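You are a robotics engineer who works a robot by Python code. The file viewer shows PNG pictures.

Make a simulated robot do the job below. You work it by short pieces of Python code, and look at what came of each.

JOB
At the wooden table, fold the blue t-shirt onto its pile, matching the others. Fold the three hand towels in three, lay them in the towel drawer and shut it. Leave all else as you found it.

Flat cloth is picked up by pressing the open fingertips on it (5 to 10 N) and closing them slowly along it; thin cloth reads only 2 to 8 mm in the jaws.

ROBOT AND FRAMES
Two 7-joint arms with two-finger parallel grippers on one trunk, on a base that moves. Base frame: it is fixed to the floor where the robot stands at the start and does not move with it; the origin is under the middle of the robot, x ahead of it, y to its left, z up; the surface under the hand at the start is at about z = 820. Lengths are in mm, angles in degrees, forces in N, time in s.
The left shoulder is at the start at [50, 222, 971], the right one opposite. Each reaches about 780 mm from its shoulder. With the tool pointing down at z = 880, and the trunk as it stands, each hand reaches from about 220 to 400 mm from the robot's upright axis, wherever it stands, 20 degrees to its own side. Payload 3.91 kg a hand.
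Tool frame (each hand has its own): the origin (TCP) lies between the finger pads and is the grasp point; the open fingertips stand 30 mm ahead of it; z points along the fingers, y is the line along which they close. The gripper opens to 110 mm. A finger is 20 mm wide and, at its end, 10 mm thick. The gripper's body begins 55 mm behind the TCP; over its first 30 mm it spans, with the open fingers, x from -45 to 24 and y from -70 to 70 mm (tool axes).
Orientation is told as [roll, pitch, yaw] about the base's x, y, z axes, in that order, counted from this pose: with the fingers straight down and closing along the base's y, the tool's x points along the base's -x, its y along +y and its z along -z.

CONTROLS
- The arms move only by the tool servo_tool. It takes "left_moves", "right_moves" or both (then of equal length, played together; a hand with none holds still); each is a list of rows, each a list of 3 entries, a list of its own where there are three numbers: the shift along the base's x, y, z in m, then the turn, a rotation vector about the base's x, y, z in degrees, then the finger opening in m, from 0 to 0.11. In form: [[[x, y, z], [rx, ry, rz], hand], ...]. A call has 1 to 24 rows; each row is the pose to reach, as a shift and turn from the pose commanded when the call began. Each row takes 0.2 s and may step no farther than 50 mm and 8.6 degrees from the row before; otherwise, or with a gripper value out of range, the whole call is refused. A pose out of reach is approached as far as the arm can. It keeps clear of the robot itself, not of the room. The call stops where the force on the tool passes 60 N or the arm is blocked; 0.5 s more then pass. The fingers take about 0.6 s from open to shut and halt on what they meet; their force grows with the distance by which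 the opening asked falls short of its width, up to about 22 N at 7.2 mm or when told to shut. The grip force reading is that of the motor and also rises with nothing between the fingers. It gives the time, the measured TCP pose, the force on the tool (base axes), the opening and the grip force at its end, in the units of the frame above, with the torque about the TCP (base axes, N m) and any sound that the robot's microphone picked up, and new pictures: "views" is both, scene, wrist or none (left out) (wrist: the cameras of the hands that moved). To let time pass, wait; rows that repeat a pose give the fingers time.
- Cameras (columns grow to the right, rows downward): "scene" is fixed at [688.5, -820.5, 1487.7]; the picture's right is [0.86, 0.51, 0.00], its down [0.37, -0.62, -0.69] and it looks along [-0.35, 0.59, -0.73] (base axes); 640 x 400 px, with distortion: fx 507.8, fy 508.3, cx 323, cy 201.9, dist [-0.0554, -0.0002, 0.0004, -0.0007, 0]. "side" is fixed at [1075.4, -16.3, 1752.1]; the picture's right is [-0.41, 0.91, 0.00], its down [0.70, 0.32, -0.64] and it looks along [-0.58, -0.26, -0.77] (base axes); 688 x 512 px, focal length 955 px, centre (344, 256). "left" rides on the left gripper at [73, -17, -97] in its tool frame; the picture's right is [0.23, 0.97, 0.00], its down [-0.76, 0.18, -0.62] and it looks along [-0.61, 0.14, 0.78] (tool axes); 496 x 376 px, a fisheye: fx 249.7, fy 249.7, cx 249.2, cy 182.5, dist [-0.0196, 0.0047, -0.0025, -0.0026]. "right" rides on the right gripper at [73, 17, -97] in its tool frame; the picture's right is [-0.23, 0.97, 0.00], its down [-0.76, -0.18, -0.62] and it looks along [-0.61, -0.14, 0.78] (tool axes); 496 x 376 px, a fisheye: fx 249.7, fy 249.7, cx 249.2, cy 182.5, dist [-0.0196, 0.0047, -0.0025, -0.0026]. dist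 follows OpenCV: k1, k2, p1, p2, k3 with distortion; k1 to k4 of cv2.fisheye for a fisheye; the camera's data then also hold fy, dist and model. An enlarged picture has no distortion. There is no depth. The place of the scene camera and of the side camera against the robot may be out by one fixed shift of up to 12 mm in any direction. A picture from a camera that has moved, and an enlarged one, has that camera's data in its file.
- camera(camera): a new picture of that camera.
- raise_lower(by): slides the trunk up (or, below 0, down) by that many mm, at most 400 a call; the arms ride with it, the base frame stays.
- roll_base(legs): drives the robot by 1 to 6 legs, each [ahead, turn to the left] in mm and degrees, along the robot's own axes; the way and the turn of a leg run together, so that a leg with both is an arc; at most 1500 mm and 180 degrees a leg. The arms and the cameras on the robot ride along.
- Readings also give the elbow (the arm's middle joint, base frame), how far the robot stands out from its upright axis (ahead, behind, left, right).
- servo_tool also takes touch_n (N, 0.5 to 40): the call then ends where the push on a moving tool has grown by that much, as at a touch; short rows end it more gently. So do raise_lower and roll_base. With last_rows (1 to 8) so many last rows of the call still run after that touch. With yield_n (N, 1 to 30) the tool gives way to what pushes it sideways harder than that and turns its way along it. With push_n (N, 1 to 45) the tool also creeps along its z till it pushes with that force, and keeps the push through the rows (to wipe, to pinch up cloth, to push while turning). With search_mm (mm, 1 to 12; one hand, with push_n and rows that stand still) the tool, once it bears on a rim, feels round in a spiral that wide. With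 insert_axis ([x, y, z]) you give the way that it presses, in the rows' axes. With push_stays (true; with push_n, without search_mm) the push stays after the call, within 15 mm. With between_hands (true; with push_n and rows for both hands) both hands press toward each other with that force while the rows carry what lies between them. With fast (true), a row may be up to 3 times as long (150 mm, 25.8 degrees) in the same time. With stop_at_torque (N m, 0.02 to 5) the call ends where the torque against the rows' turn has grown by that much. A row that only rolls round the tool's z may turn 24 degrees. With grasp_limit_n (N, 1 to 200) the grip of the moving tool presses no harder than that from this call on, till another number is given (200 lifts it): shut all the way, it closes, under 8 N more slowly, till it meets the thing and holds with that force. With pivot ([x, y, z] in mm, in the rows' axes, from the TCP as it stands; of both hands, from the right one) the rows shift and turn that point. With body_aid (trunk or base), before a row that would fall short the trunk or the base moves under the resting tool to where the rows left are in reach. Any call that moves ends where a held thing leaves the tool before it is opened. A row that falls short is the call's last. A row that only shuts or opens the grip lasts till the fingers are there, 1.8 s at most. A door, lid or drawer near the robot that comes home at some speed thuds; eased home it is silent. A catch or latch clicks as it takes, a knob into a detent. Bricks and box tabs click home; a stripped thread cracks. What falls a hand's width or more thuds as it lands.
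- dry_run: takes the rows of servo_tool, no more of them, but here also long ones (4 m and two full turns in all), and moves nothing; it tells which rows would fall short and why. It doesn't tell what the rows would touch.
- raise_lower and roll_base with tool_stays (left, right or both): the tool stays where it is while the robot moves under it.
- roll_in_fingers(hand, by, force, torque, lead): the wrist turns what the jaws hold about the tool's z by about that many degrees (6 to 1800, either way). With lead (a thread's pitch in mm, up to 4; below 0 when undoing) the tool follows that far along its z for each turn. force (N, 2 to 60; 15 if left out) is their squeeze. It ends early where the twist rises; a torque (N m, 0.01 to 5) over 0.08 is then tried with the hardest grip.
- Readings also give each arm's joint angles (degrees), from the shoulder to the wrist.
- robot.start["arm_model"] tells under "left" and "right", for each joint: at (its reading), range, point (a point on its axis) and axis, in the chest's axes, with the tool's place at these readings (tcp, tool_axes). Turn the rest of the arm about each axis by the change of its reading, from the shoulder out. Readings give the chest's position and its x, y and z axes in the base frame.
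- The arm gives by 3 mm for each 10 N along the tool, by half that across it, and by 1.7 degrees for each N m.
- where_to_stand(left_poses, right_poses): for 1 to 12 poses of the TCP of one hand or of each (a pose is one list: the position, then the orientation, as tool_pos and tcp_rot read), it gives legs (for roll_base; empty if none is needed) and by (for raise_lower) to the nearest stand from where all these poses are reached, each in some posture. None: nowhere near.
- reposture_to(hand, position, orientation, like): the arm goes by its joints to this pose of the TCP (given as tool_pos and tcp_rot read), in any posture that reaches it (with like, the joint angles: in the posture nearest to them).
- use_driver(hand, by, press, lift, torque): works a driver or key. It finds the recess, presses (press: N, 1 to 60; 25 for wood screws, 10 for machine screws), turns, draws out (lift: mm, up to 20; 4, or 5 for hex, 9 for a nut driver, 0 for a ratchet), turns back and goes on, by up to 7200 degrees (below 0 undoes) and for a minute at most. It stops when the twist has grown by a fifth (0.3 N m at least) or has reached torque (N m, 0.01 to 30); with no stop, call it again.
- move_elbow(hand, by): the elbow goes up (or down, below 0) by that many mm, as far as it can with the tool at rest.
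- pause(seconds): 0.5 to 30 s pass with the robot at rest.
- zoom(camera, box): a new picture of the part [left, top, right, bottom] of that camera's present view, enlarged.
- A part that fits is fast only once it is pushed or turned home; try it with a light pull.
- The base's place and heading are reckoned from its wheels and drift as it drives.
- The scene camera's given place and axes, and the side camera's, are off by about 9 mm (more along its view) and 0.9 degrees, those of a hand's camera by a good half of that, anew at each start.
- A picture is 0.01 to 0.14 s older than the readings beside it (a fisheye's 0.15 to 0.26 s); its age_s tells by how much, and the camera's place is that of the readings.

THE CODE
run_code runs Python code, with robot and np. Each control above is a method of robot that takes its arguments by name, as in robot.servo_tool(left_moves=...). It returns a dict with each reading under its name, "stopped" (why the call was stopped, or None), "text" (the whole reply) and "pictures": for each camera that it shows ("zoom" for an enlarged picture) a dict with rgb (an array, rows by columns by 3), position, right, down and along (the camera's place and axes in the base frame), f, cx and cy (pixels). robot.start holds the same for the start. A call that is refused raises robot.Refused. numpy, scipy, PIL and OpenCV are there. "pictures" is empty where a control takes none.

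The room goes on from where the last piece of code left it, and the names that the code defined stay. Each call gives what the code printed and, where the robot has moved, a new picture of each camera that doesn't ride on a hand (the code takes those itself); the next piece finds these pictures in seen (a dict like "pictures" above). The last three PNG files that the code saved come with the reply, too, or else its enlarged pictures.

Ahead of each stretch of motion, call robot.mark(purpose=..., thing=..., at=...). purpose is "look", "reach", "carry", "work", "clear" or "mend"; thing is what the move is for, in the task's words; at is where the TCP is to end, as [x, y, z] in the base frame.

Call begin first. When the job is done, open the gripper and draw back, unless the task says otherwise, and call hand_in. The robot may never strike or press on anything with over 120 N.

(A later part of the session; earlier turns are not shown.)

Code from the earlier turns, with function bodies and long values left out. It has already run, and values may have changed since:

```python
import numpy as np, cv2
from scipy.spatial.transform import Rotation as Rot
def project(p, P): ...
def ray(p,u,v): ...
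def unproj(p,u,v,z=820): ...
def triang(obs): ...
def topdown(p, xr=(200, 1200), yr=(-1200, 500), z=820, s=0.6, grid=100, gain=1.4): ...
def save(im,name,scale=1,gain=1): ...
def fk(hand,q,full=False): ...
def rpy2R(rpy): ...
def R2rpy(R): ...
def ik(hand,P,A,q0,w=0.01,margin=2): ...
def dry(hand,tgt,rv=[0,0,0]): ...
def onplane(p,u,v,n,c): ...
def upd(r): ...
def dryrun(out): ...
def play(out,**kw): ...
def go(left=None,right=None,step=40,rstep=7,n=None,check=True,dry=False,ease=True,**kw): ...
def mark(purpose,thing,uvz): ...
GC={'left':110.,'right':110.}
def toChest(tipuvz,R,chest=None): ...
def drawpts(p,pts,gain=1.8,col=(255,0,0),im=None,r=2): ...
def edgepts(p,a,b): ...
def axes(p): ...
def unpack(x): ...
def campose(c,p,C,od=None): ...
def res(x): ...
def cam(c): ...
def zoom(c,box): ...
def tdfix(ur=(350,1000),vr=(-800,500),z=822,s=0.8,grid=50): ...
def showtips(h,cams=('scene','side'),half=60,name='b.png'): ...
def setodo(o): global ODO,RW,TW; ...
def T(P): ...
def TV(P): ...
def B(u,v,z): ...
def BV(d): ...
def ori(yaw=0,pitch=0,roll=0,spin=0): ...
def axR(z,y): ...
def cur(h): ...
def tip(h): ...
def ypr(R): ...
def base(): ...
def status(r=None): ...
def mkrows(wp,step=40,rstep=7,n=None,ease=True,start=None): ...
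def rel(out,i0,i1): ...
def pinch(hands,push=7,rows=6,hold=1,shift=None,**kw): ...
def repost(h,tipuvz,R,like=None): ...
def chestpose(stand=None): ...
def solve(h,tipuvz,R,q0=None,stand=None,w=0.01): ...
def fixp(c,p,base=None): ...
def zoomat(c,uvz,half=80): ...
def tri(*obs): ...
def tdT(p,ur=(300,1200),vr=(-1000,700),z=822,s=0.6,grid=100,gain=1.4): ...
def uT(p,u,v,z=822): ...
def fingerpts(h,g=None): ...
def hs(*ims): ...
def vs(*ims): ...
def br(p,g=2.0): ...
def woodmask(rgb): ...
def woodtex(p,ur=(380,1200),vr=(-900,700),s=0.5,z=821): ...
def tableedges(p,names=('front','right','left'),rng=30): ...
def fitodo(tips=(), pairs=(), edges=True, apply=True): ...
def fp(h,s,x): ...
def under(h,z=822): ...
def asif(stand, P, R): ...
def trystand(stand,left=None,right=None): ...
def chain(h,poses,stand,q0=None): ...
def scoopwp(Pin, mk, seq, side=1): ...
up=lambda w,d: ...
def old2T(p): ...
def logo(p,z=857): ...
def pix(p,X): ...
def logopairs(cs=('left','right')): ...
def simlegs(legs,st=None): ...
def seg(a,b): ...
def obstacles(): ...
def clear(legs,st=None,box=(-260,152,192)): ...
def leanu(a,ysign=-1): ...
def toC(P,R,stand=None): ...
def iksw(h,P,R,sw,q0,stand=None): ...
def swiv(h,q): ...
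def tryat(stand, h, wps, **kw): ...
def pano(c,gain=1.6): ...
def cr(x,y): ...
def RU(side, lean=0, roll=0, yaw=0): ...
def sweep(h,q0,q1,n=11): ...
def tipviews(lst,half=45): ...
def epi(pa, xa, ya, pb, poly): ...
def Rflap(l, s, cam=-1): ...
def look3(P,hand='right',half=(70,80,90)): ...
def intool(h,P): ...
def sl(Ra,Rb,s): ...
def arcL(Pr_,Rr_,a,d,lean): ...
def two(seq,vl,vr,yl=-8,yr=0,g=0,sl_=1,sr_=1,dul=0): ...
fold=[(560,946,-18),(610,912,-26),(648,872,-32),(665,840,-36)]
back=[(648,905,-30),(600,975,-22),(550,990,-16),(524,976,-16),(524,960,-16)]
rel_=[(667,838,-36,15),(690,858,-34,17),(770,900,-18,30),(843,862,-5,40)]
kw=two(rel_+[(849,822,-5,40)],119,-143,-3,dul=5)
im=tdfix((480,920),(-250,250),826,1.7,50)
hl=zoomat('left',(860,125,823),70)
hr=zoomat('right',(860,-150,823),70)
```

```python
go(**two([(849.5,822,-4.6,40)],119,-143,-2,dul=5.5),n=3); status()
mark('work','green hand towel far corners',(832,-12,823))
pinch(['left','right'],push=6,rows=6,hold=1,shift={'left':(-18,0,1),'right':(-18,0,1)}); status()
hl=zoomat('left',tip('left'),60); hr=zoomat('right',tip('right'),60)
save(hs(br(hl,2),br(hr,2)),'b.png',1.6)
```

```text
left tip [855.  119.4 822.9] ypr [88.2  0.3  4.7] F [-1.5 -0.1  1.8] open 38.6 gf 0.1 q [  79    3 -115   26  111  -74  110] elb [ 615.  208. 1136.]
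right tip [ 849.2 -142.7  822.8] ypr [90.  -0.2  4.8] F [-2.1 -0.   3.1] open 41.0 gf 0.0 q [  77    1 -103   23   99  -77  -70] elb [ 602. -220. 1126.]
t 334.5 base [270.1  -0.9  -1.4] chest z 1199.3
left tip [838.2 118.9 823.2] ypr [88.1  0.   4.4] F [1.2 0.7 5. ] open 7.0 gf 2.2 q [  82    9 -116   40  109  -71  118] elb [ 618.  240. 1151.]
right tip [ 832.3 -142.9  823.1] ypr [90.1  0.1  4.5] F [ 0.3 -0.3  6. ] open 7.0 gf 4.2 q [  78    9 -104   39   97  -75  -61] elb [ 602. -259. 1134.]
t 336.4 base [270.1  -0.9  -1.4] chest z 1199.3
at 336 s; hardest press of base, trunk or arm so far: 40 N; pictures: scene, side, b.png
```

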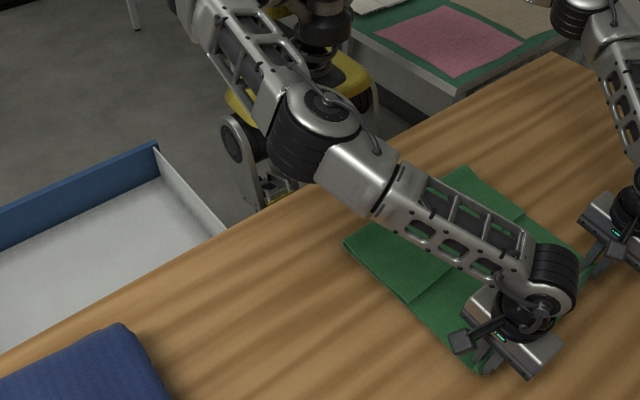

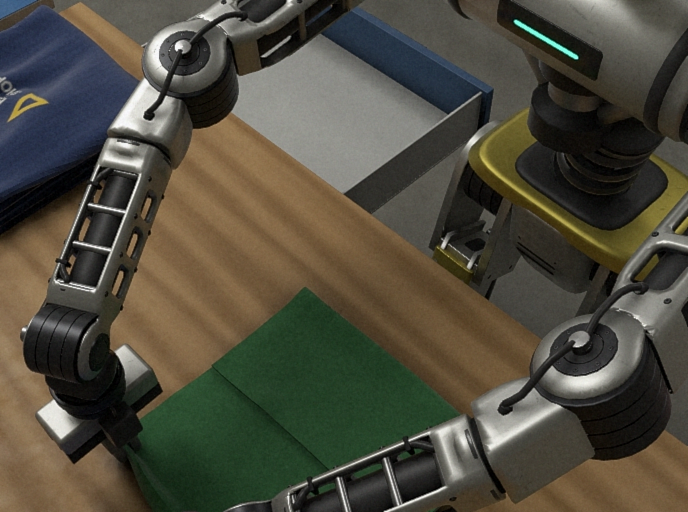

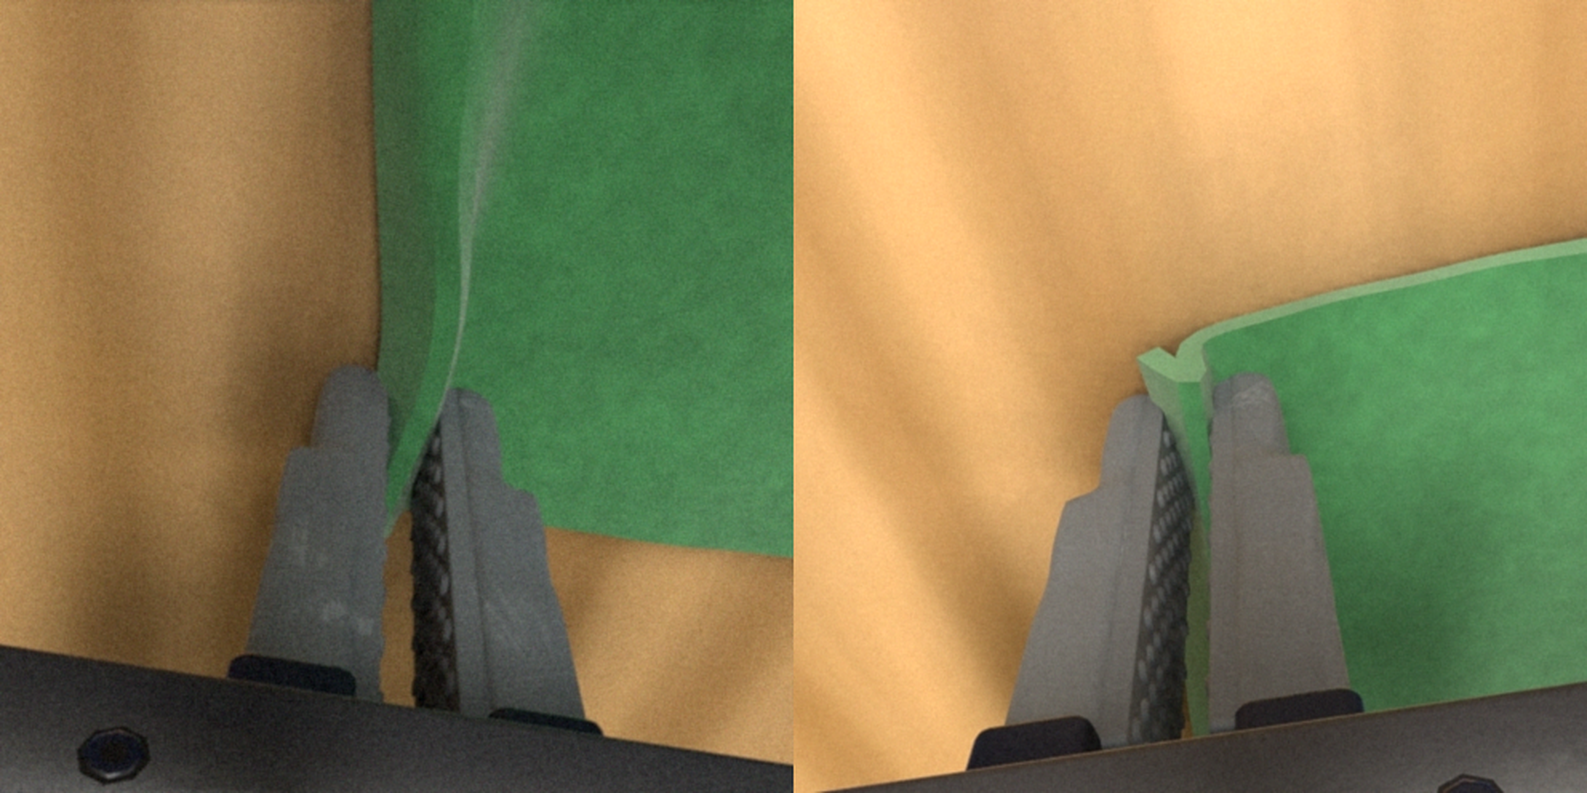

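```python
for le in (24,16,8):
    f2=[(822,850,-4),(785,905,0),(725,938,le*0.3),(660,928,le*0.6),(610,890,le*0.85),(582,846,le)]
    kw=two(f2,119,-143,-6,dul=3)
    print(le,end=' '); go(**kw,dry=True,step=26)
    print(np.round(solve('left',*kw['left'][-1][:2])[0]))
```

```text
24 15 rows: every row is in reach
[ 39.  46. -80. 138.  22. -92. 170.]
16 15 rows: every row is in reach
[ 47.  45. -81. 134.  37. -92. 170.]
8 15 rows: every row is in reach
[ 56.  44. -86. 130.  51. -89. 170.]
at 336 s; hardest press of base, trunk or arm so far: 40 N; pictures: scene, side
```

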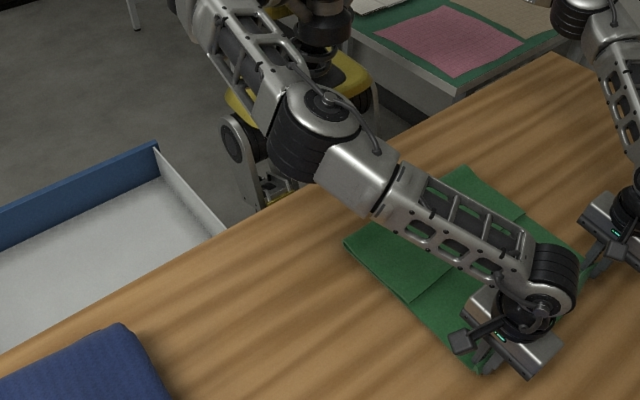

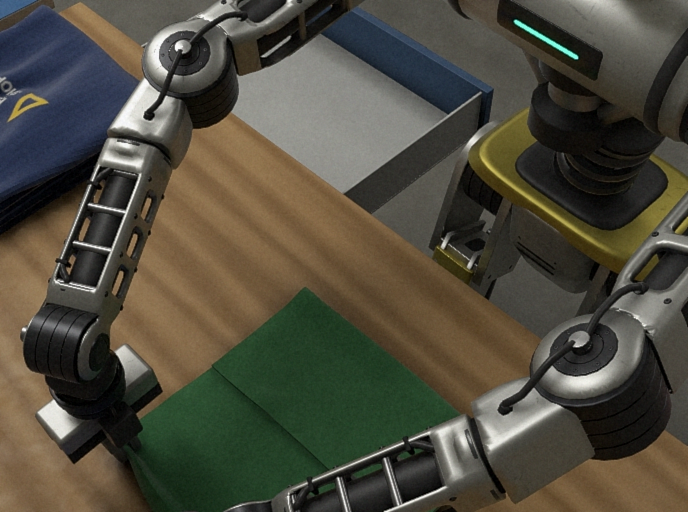

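```python
le=18
f2=[(822,850,-4),(785,905,0),(725,938,5),(660,928,10),(610,890,15),(581,846,le)]
kw=two(f2,119,-143,-6,dul=2)
for h in kw:
    kw[h]=[((p[0],p[1]+2.5*(i+1)/6,p[2]),R,g) for i,(p,R,g) in enumerate(kw[h])]
mark('work','green hand towel',(582,-10,846))
go(**kw,step=24); status()
im=tdfix((480,780),(-220,200),833,2.4,50); save(im,'a.png')
save(hs(br(cam('left'),1.8),br(cam('right'),1.8)),'b.png',1.6)
```

```text
left tip [580.8 121.8 843.2] ypr [ 84.2   0.3 -17.6] F [-0.8  0.1  0.3] open 4.3 gf 22.2 q [ 48  47 -85 136  34 -90 173] elb [ 493.  417. 1055.]
right tip [ 580.6 -140.8  842.5] ypr [ 89.9   0.2 -17.6] F [-1.  -0.2  1.1] open 6.2 gf 2.0 q [  83   39 -121  134   42  -74   17] elb [ 548. -405. 1160.]
t 340.7 base [270.1  -0.9  -1.4] chest z 1199.8
at 341 s; hardest press of base, trunk or arm so far: 40 N; pictures: scene, side, a.png, b.png
```

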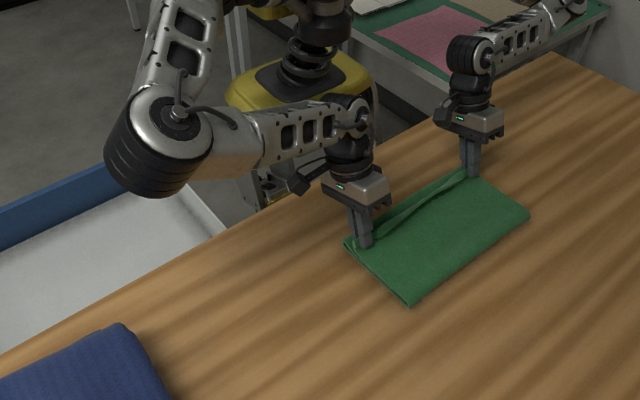

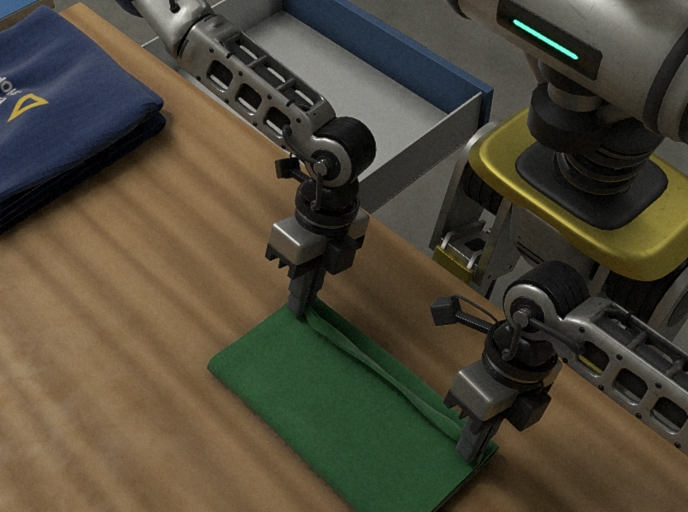

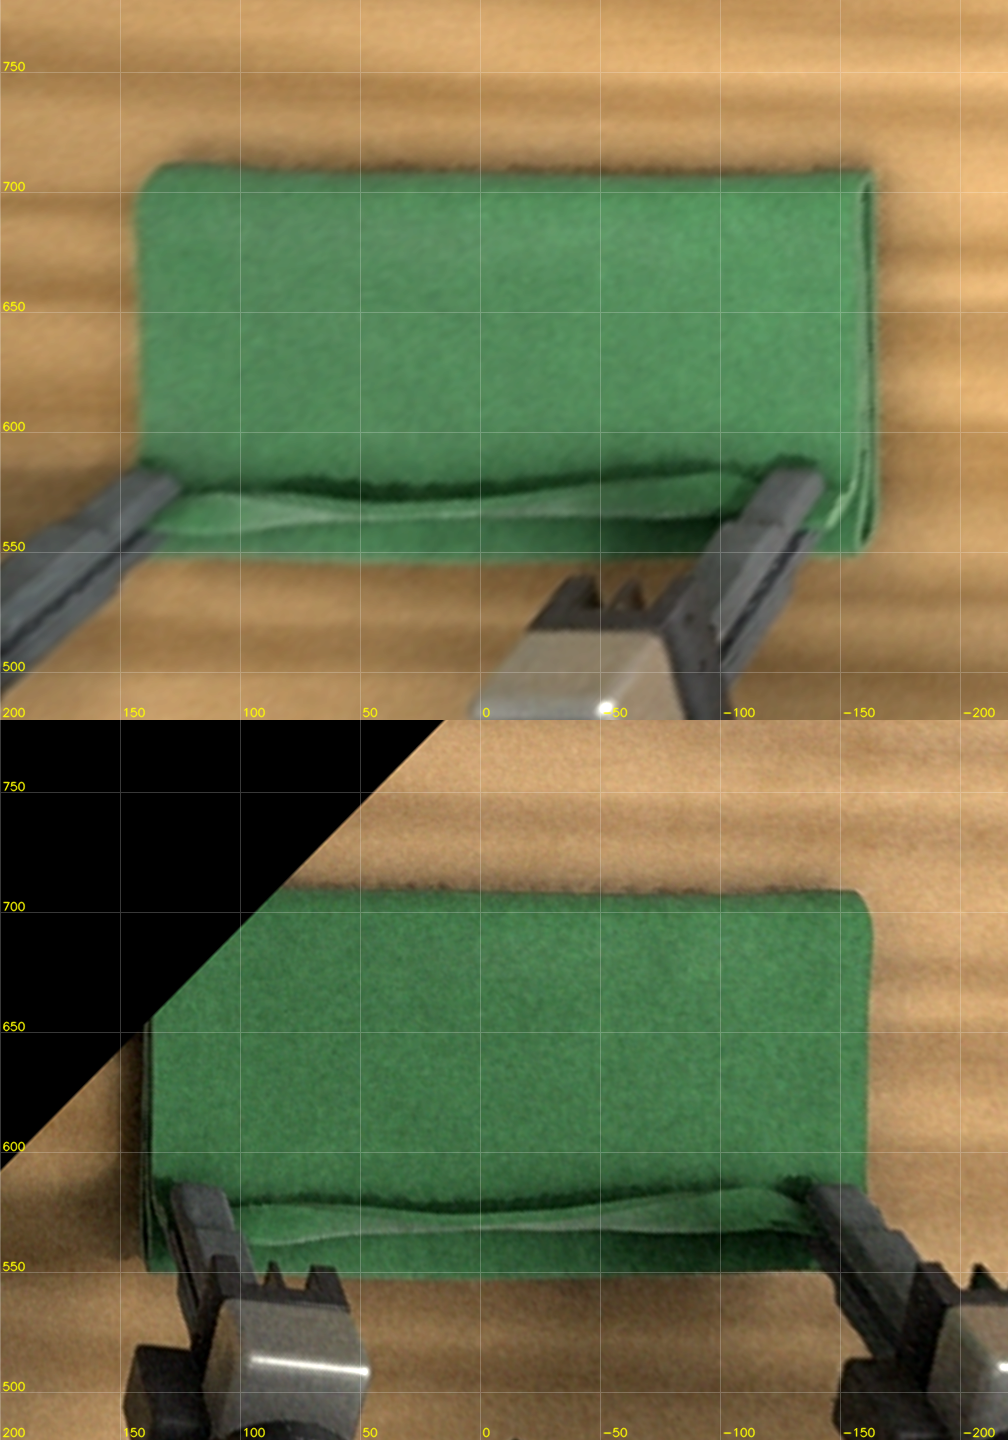

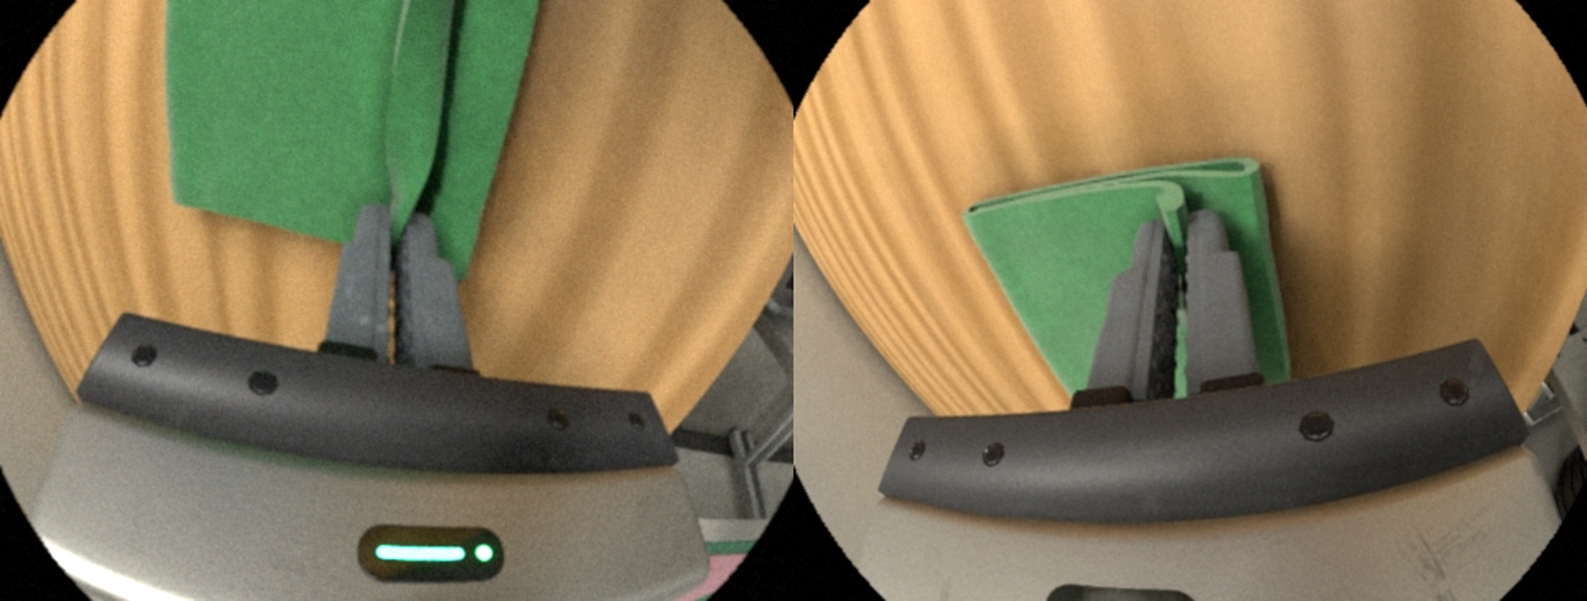

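```python
mark('clear','green hand towel',(548,-10,850))
kw=two([(577,843,17,16),(560,843,12,18),(545,847,8,18)],121.5,-140.5,-12)
go(**kw,step=9,ease=False); status()
mark('reach','folded green hand towel',(628,-8,822))
def RE(h,a,pitch=0,yaw=0): return ori(yaw,pitch,-a if h=='left' else a)
wl=[((560,124,885),RU(1,6,0,-28),30),((628,126,885),RE('left',10),52)]
wr=[((560,-142,885),RU(1,6,0,-18),30),((628,-140,885),RE('right',10),52)]
go(left=wl,right=wr,step=30,rstep=8.2); status()
im=tdfix((480,780),(-220,200),833,2.4,50); save(im,'a.png')
save(hs(drawpts(cam('left'),under('left'),1.8),drawpts(cam('right'),under('right'),1.8)),'b.png',1.6)
```

```text
left tip [546.2 121.1 847.5] ypr [77.8 -0.3 -8.4] F [-0.2 -0.1  0.6] open 16.4 gf 0.1 q [ 46  46 -81 137  45 -94 166] elb [ 491.  414. 1048.]
right tip [ 545.  -140.6  847. ] ypr [90.3 -0.3 -8.2] F [0.6 0.1 0. ] open 16.4 gf 0.4 q [  84   40 -119  136   54  -73   13] elb [ 544. -411. 1165.]
t 342.1 base [270.1  -0.9  -1.4] chest z 1198.9
left tip [628.2 126.4 884.7] ypr [-0.1  0.2 -9.9] F [-1.8  0.2  0.4] open 52.3 gf 0.0 q [ 62  50 -78 121  74 -81  70] elb [ 514.  429. 1106.]
right tip [ 627.9 -140.5  885.2] ypr [-0.   0.4 10.2] F [-1.9  1.7  1.5] open 52.6 gf 0.0 q [  82   48 -100  118   81  -69   70] elb [ 519. -439. 1164.]
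t 345.3 base [270.1  -0.9  -1.4] chest z 1198.9
at 345 s; hardest press of base, trunk or arm so far: 40 N; pictures: scene, side, a.png, b.png
```

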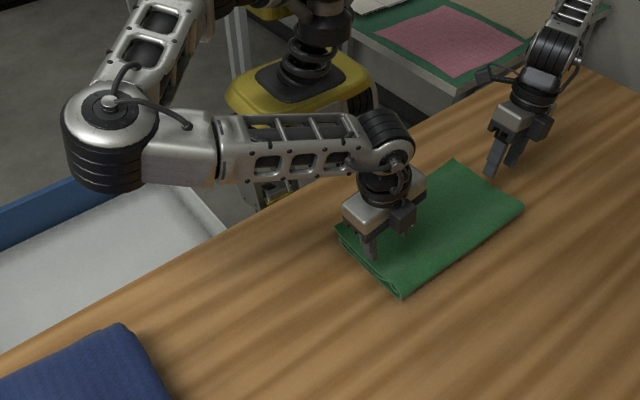

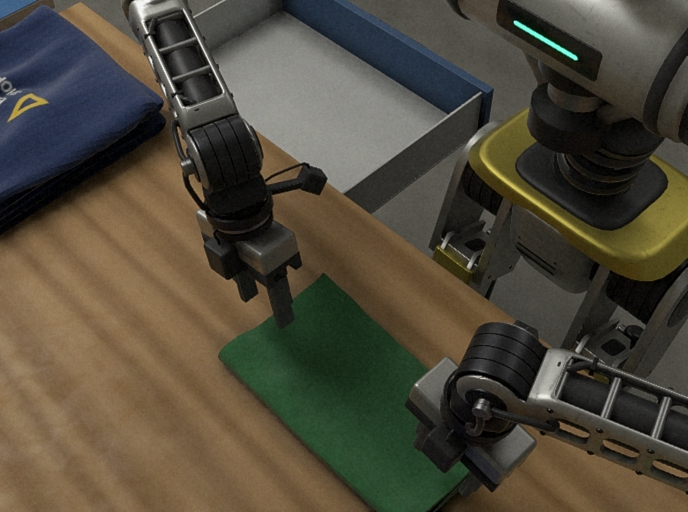

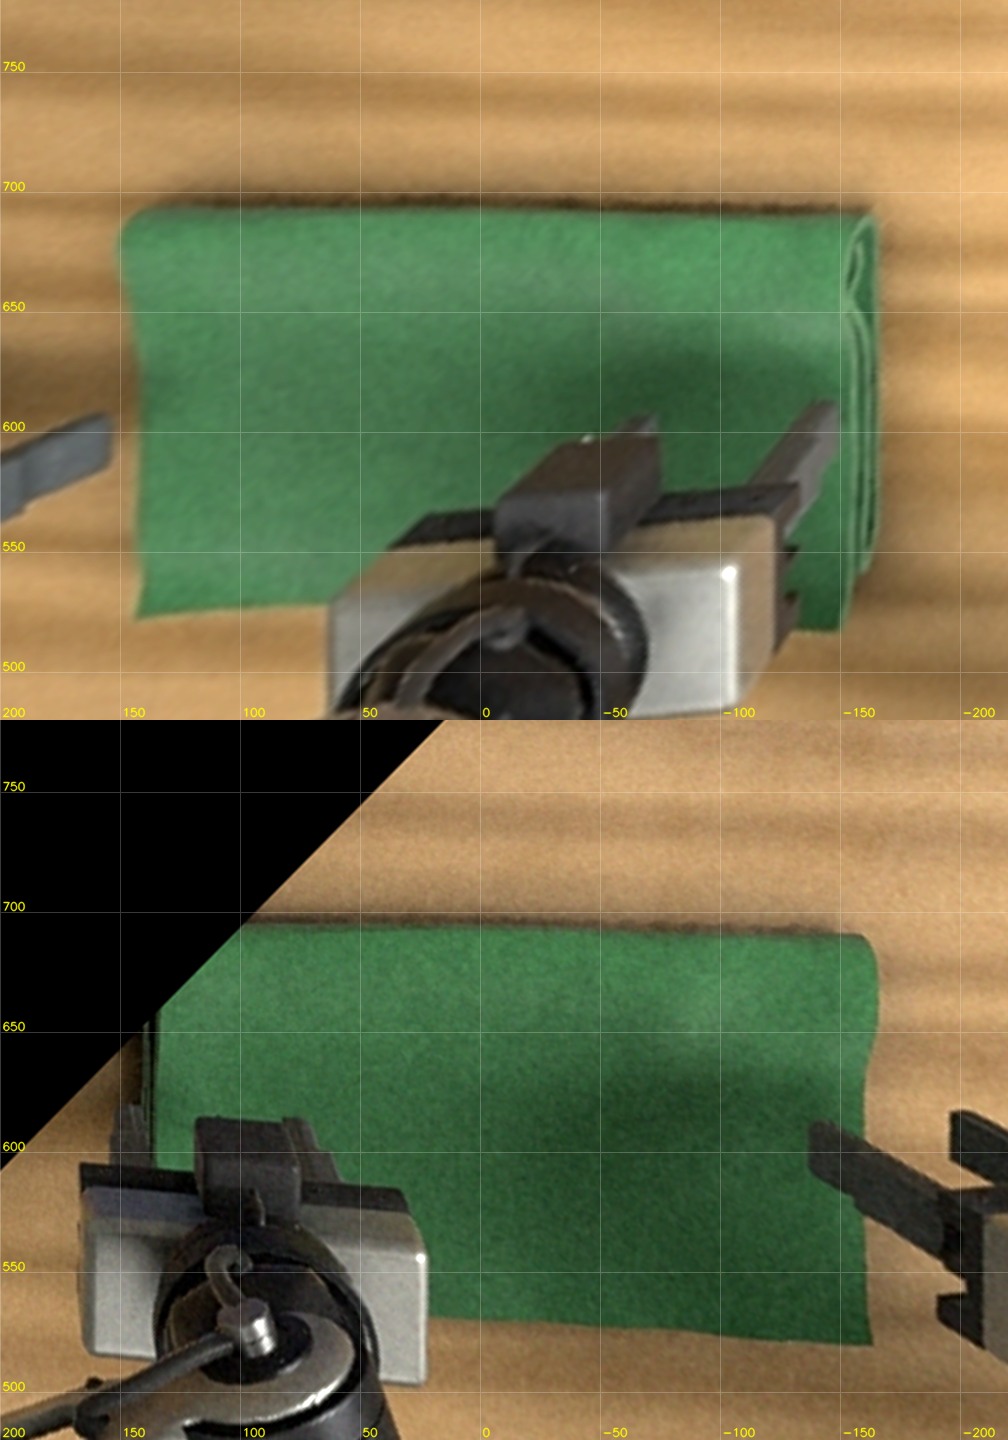

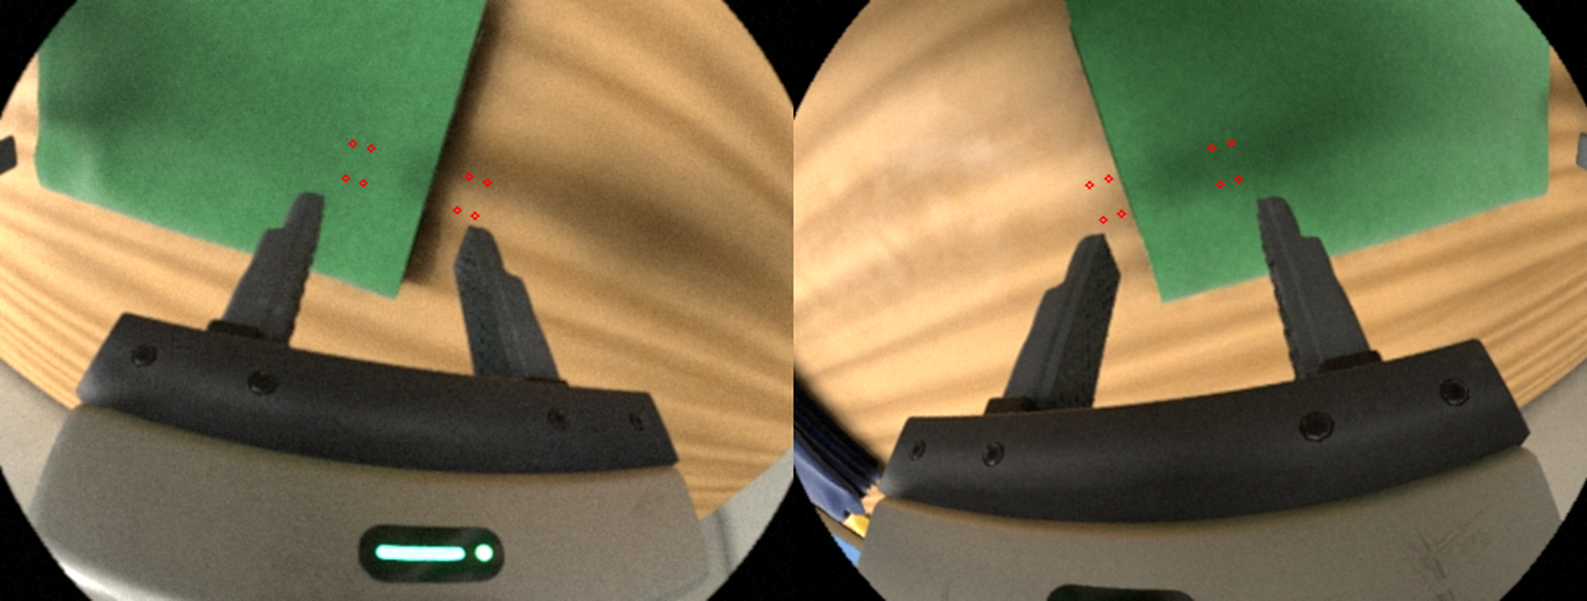

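```python
e1=zoom('scene',[325,215,415,305]); save(br(e1,2.4),'a.png',2.2)
e2=zoom('right',[120,0,260,200]); e3=zoom('left',[230,0,370,200]); save(hs(br(e2,2.2),br(e3,2.2)),'b.png',1.7)
```

```text
at 345 s; hardest press of base, trunk or arm so far: 40 N; pictures: a.png, b.png
```

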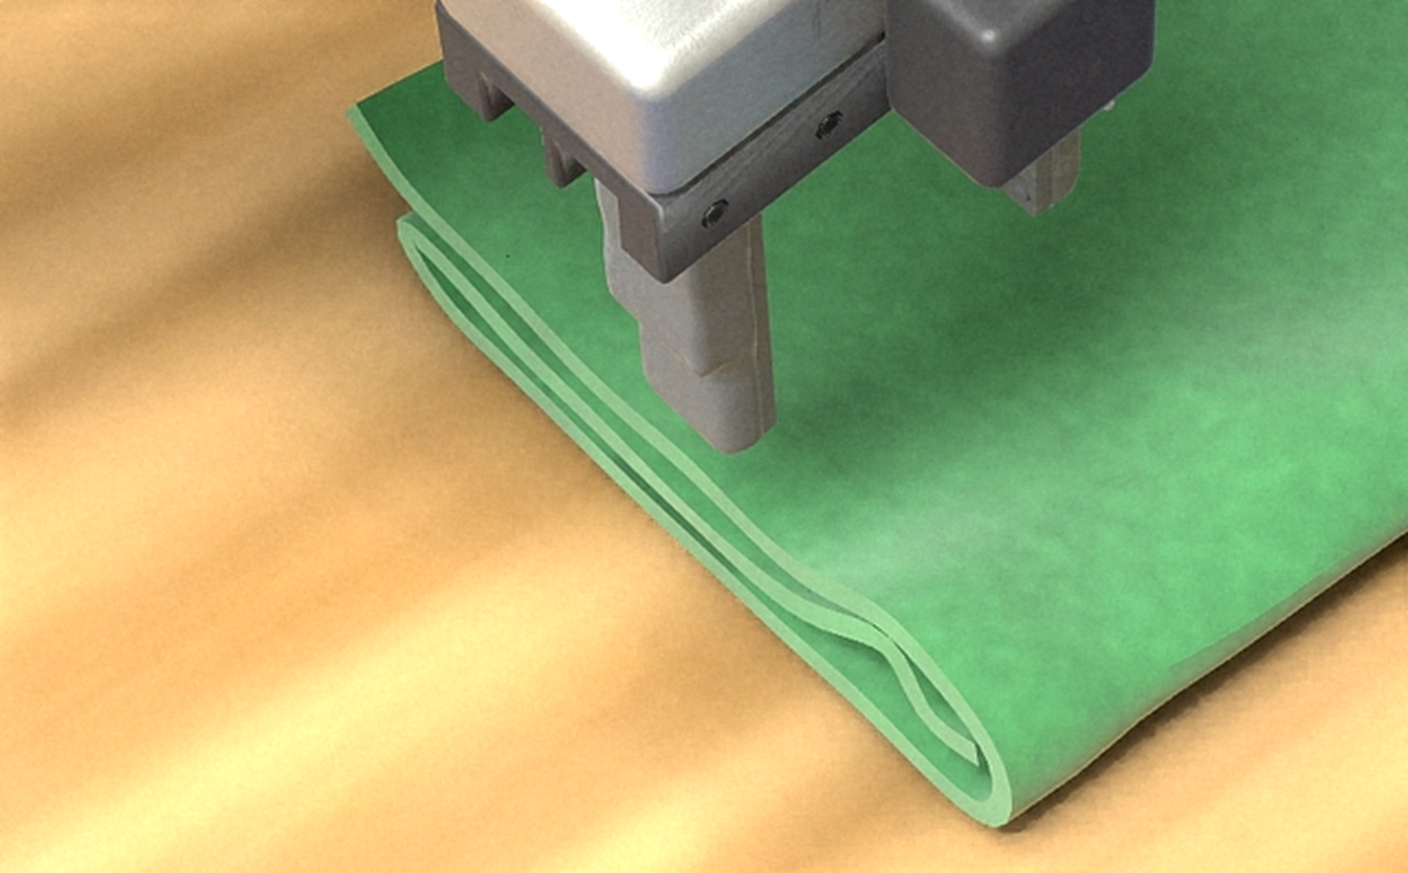

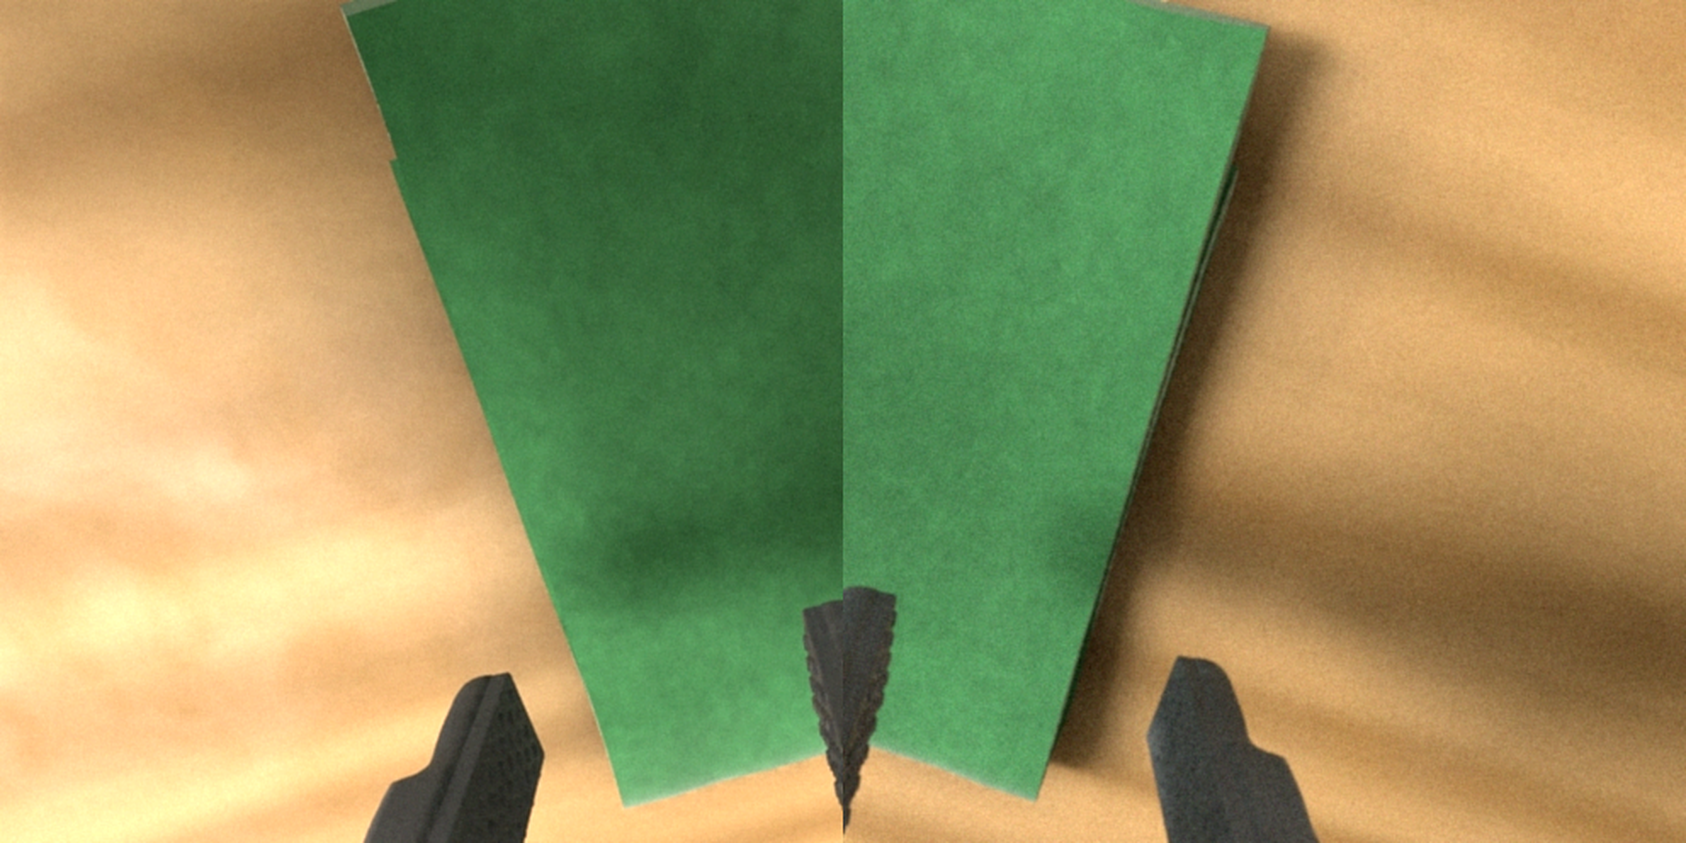

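```python
def endwp(h,Pin,seq,yaw=0):
    sg=1 if h=='left' else -1
    d=Rot.from_euler('z',yaw,degrees=True).apply([0,sg,0]); out=[]
    for gap,a,g in seq:
        ar=np.radians(a); c=np.array(Pin,float)+gap/2*(d*np.cos(ar)-np.array([0,0,np.sin(ar)]))
        out.append((c,RE(h,a,0,yaw),g))
    return out
PL=(613,97,830.0); PR=(613,-114,830.0)
s0=[(53,10,53)]
wl=endwp('left',PL,s0); wr=endwp('right',PR,s0)
go(left=[(wl[0][0]+[0,0,22],wl[0][1],53),wl[0]],right=[(wr[0][0]+[0,0,22],wr[0][1],53),wr[0]],step=16); status()
e1=zoomat('scene',tip('right'),40); e2=zoomat('left',tip('left'),90); e3=zoomat('right',tip('right'),90)
save(br(e1,2.4),'a.png',1.6); save(hs(br(e2,2.2),br(e3,2.2)),'b.png',1.6)
```

```text
left tip [612.5 123.  826.5] ypr [-0.   0.1 -9.9] F [-1.2 -0.4  1.9] open 52.3 gf 0.0 q [ 55  49 -82 118  65 -75  70] elb [ 504.  425. 1081.]
right tip [ 613.2 -139.5  826.7] ypr [-0.  -0.1  9.9] F [-1.5 -1.2  5.8] open 52.3 gf 0.1 q [  74   47 -104  117   71  -64   72] elb [ 517. -434. 1135.]
t 346.7 base [270.1  -0.9  -1.4] chest z 1199.1
at 347 s; hardest press of base, trunk or arm so far: 40 N; pictures: scene, side, a.png, b.png
```

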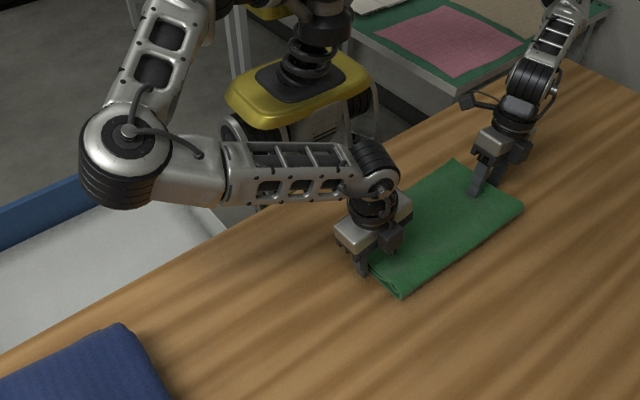

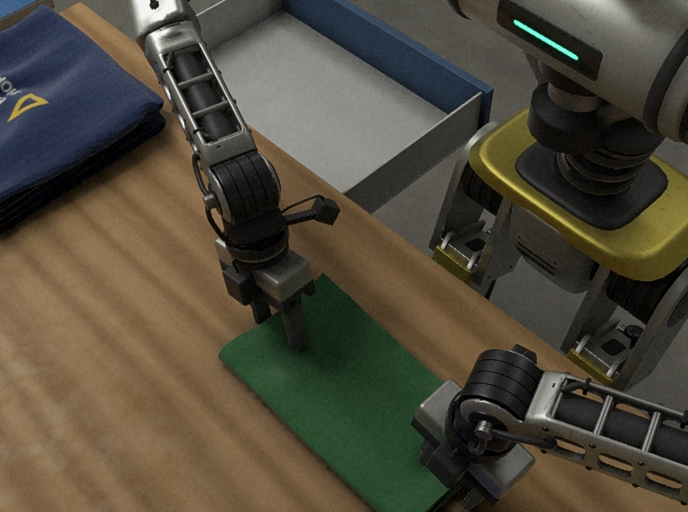

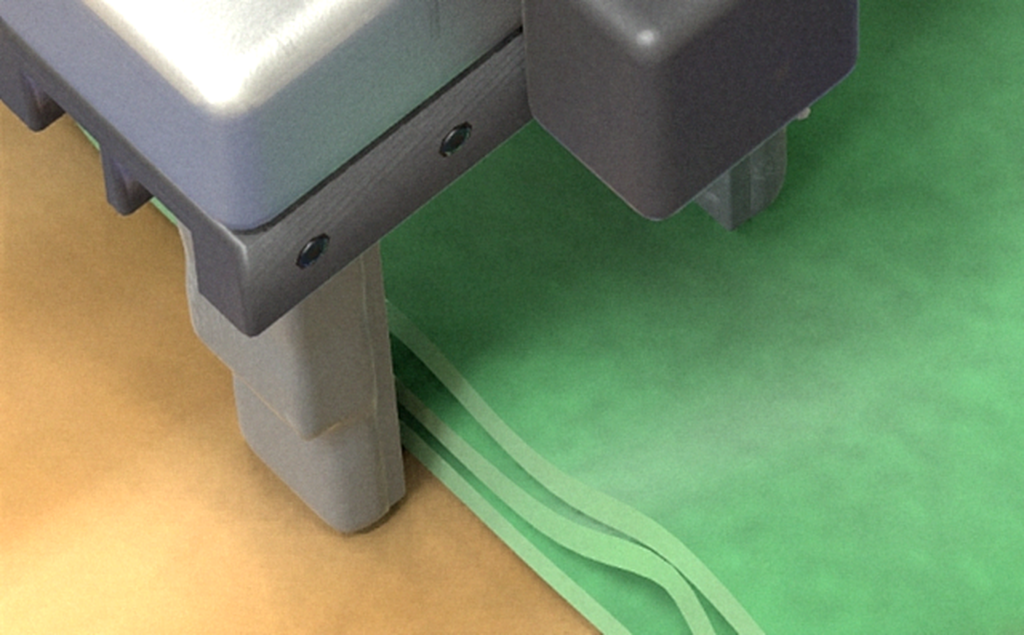

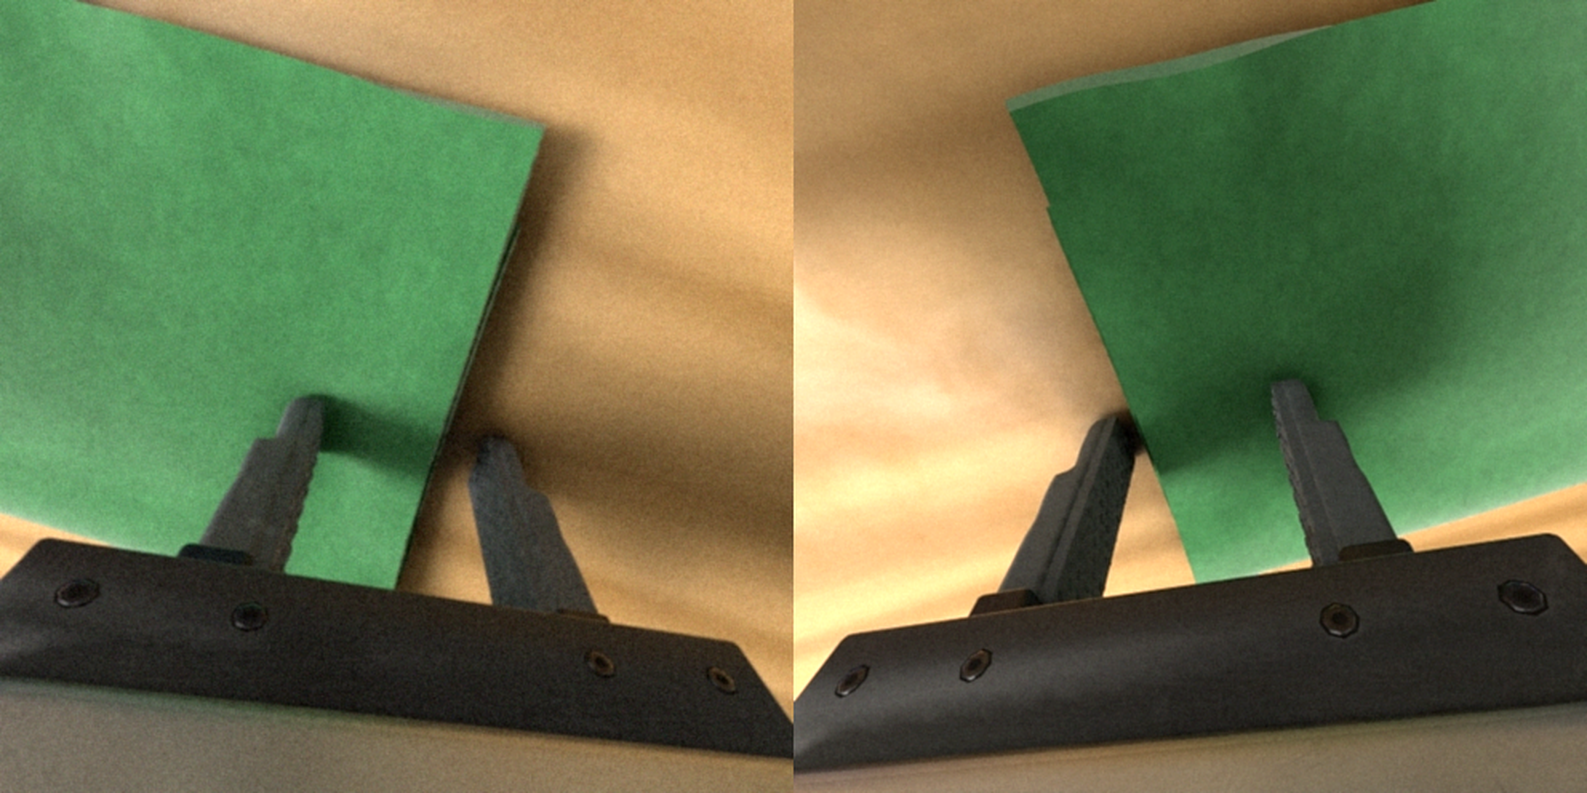

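```python
seq=[(46,11.8,46),(39,13.8,39),(32,16,32),(25,18.5,25),(19,20,16),(16,20,0),(16,20,0)]
wl=endwp('left',PL,seq); wr=endwp('right',PR,seq)
def playwp(left=None,right=None,**kw):
    # one row per waypoint
    mv={}
    for h,w in (('left',left),('right',right)):
        if w is None: continue
        P0,Rc=cur(h); rows=[]
        for P,R,g in w:
            d=BV(np.array(P,float)-30*R[:,2]-P0)/1000
            rv=BV(Rot.from_matrix(R@Rc.T).as_rotvec(degrees=True))
            rows.append([list(map(float,d)),list(map(float,rv)),g/1000])
        mv[h+'_moves']=rows
    return mv
print(cur('left')[0],tip('left'))
mv=playwp(wl,wr); print(np.round(mv['left_moves'][0][0],4),np.round(mv['left_moves'][-1][0],4),np.round(mv['left_moves'][-1][1],1))
```

```text
[612.6 128.2 856.1] [612.5 123.  826.5]
[-0. -0. -0.] [-0. -0. -0.] [-9.5  3.3  0. ]
at 347 s; hardest press of base, trunk or arm so far: 40 N; pictures: none, as the robot has not moved
```

```python
for r_ in mv['left_moves']: print(np.round(np.array(r_[0])*1000,1),np.round(r_[1],1),r_[2])
ok=all(np.linalg.norm(r_[0])<0.03 for h in mv for r_ in mv[h])
def runwp(left=None,right=None,**kw):
    mv=playwp(left,right); r=robot.servo_tool(**mv,**kw); upd(r)
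    for h,w in (('left',left),('right',right)):
        if w is not None: GC[h]=w[-1][2]
    return r
print(GC)
if ok:
    mark('work','folded green hand towel',(613,-8,828))
    runwp(wl,wr); status()
    e1=zoomat('scene',tip('right'),50); e2=zoomat('left',tip('left'),90); e3=zoomat('right',tip('right'),90)
    save(br(e1,2.4),'a.png',1.6); save(hs(br(e2,2.2),br(e3,2.2)),'b.png',1.6)
```

```text
[-0.5 -2.5 -1.4] [-1.8  0.6  0. ] 0.046
[-1.3 -4.9 -1.6] [-3.7  1.2  0. ] 0.039
[-2.2 -7.2 -1.7] [-5.8  2.   0. ] 0.032
[-3.  -9.3 -1.6] [-8.1  2.8  0. ] 0.025
[ -3.7 -11.4  -1.2] [-9.5  3.3  0. ] 0.016
[ -4.2 -12.7  -0.6] [-9.5  3.3  0. ] 0.0
[ -4.2 -12.7  -0.6] [-9.5  3.3  0. ] 0.0
{'left': 53.0, 'right': 53.0}
left tip [612.6 104.3 827.2] ypr [  0.2  -0.1 -20.3] F [-0.6  2.1  2.8] open 12.5 gf 19.9 q [ 52  52 -80 118  68 -65  65] elb [ 487.  437. 1077.]
right tip [ 612.9 -121.9  828.3] ypr [-0.  -0.4 20.3] F [-1.8 -1.2  8. ] open 13.3 gf 22.2 q [  72   50 -103  117   75  -53   66] elb [ 502. -446. 1131.]
t 348.6 base [270.1  -0.9  -1.4] chest z 1198.6
at 349 s; hardest press of base, trunk or arm so far: 40 N; pictures: scene, side, a.png, b.png
```

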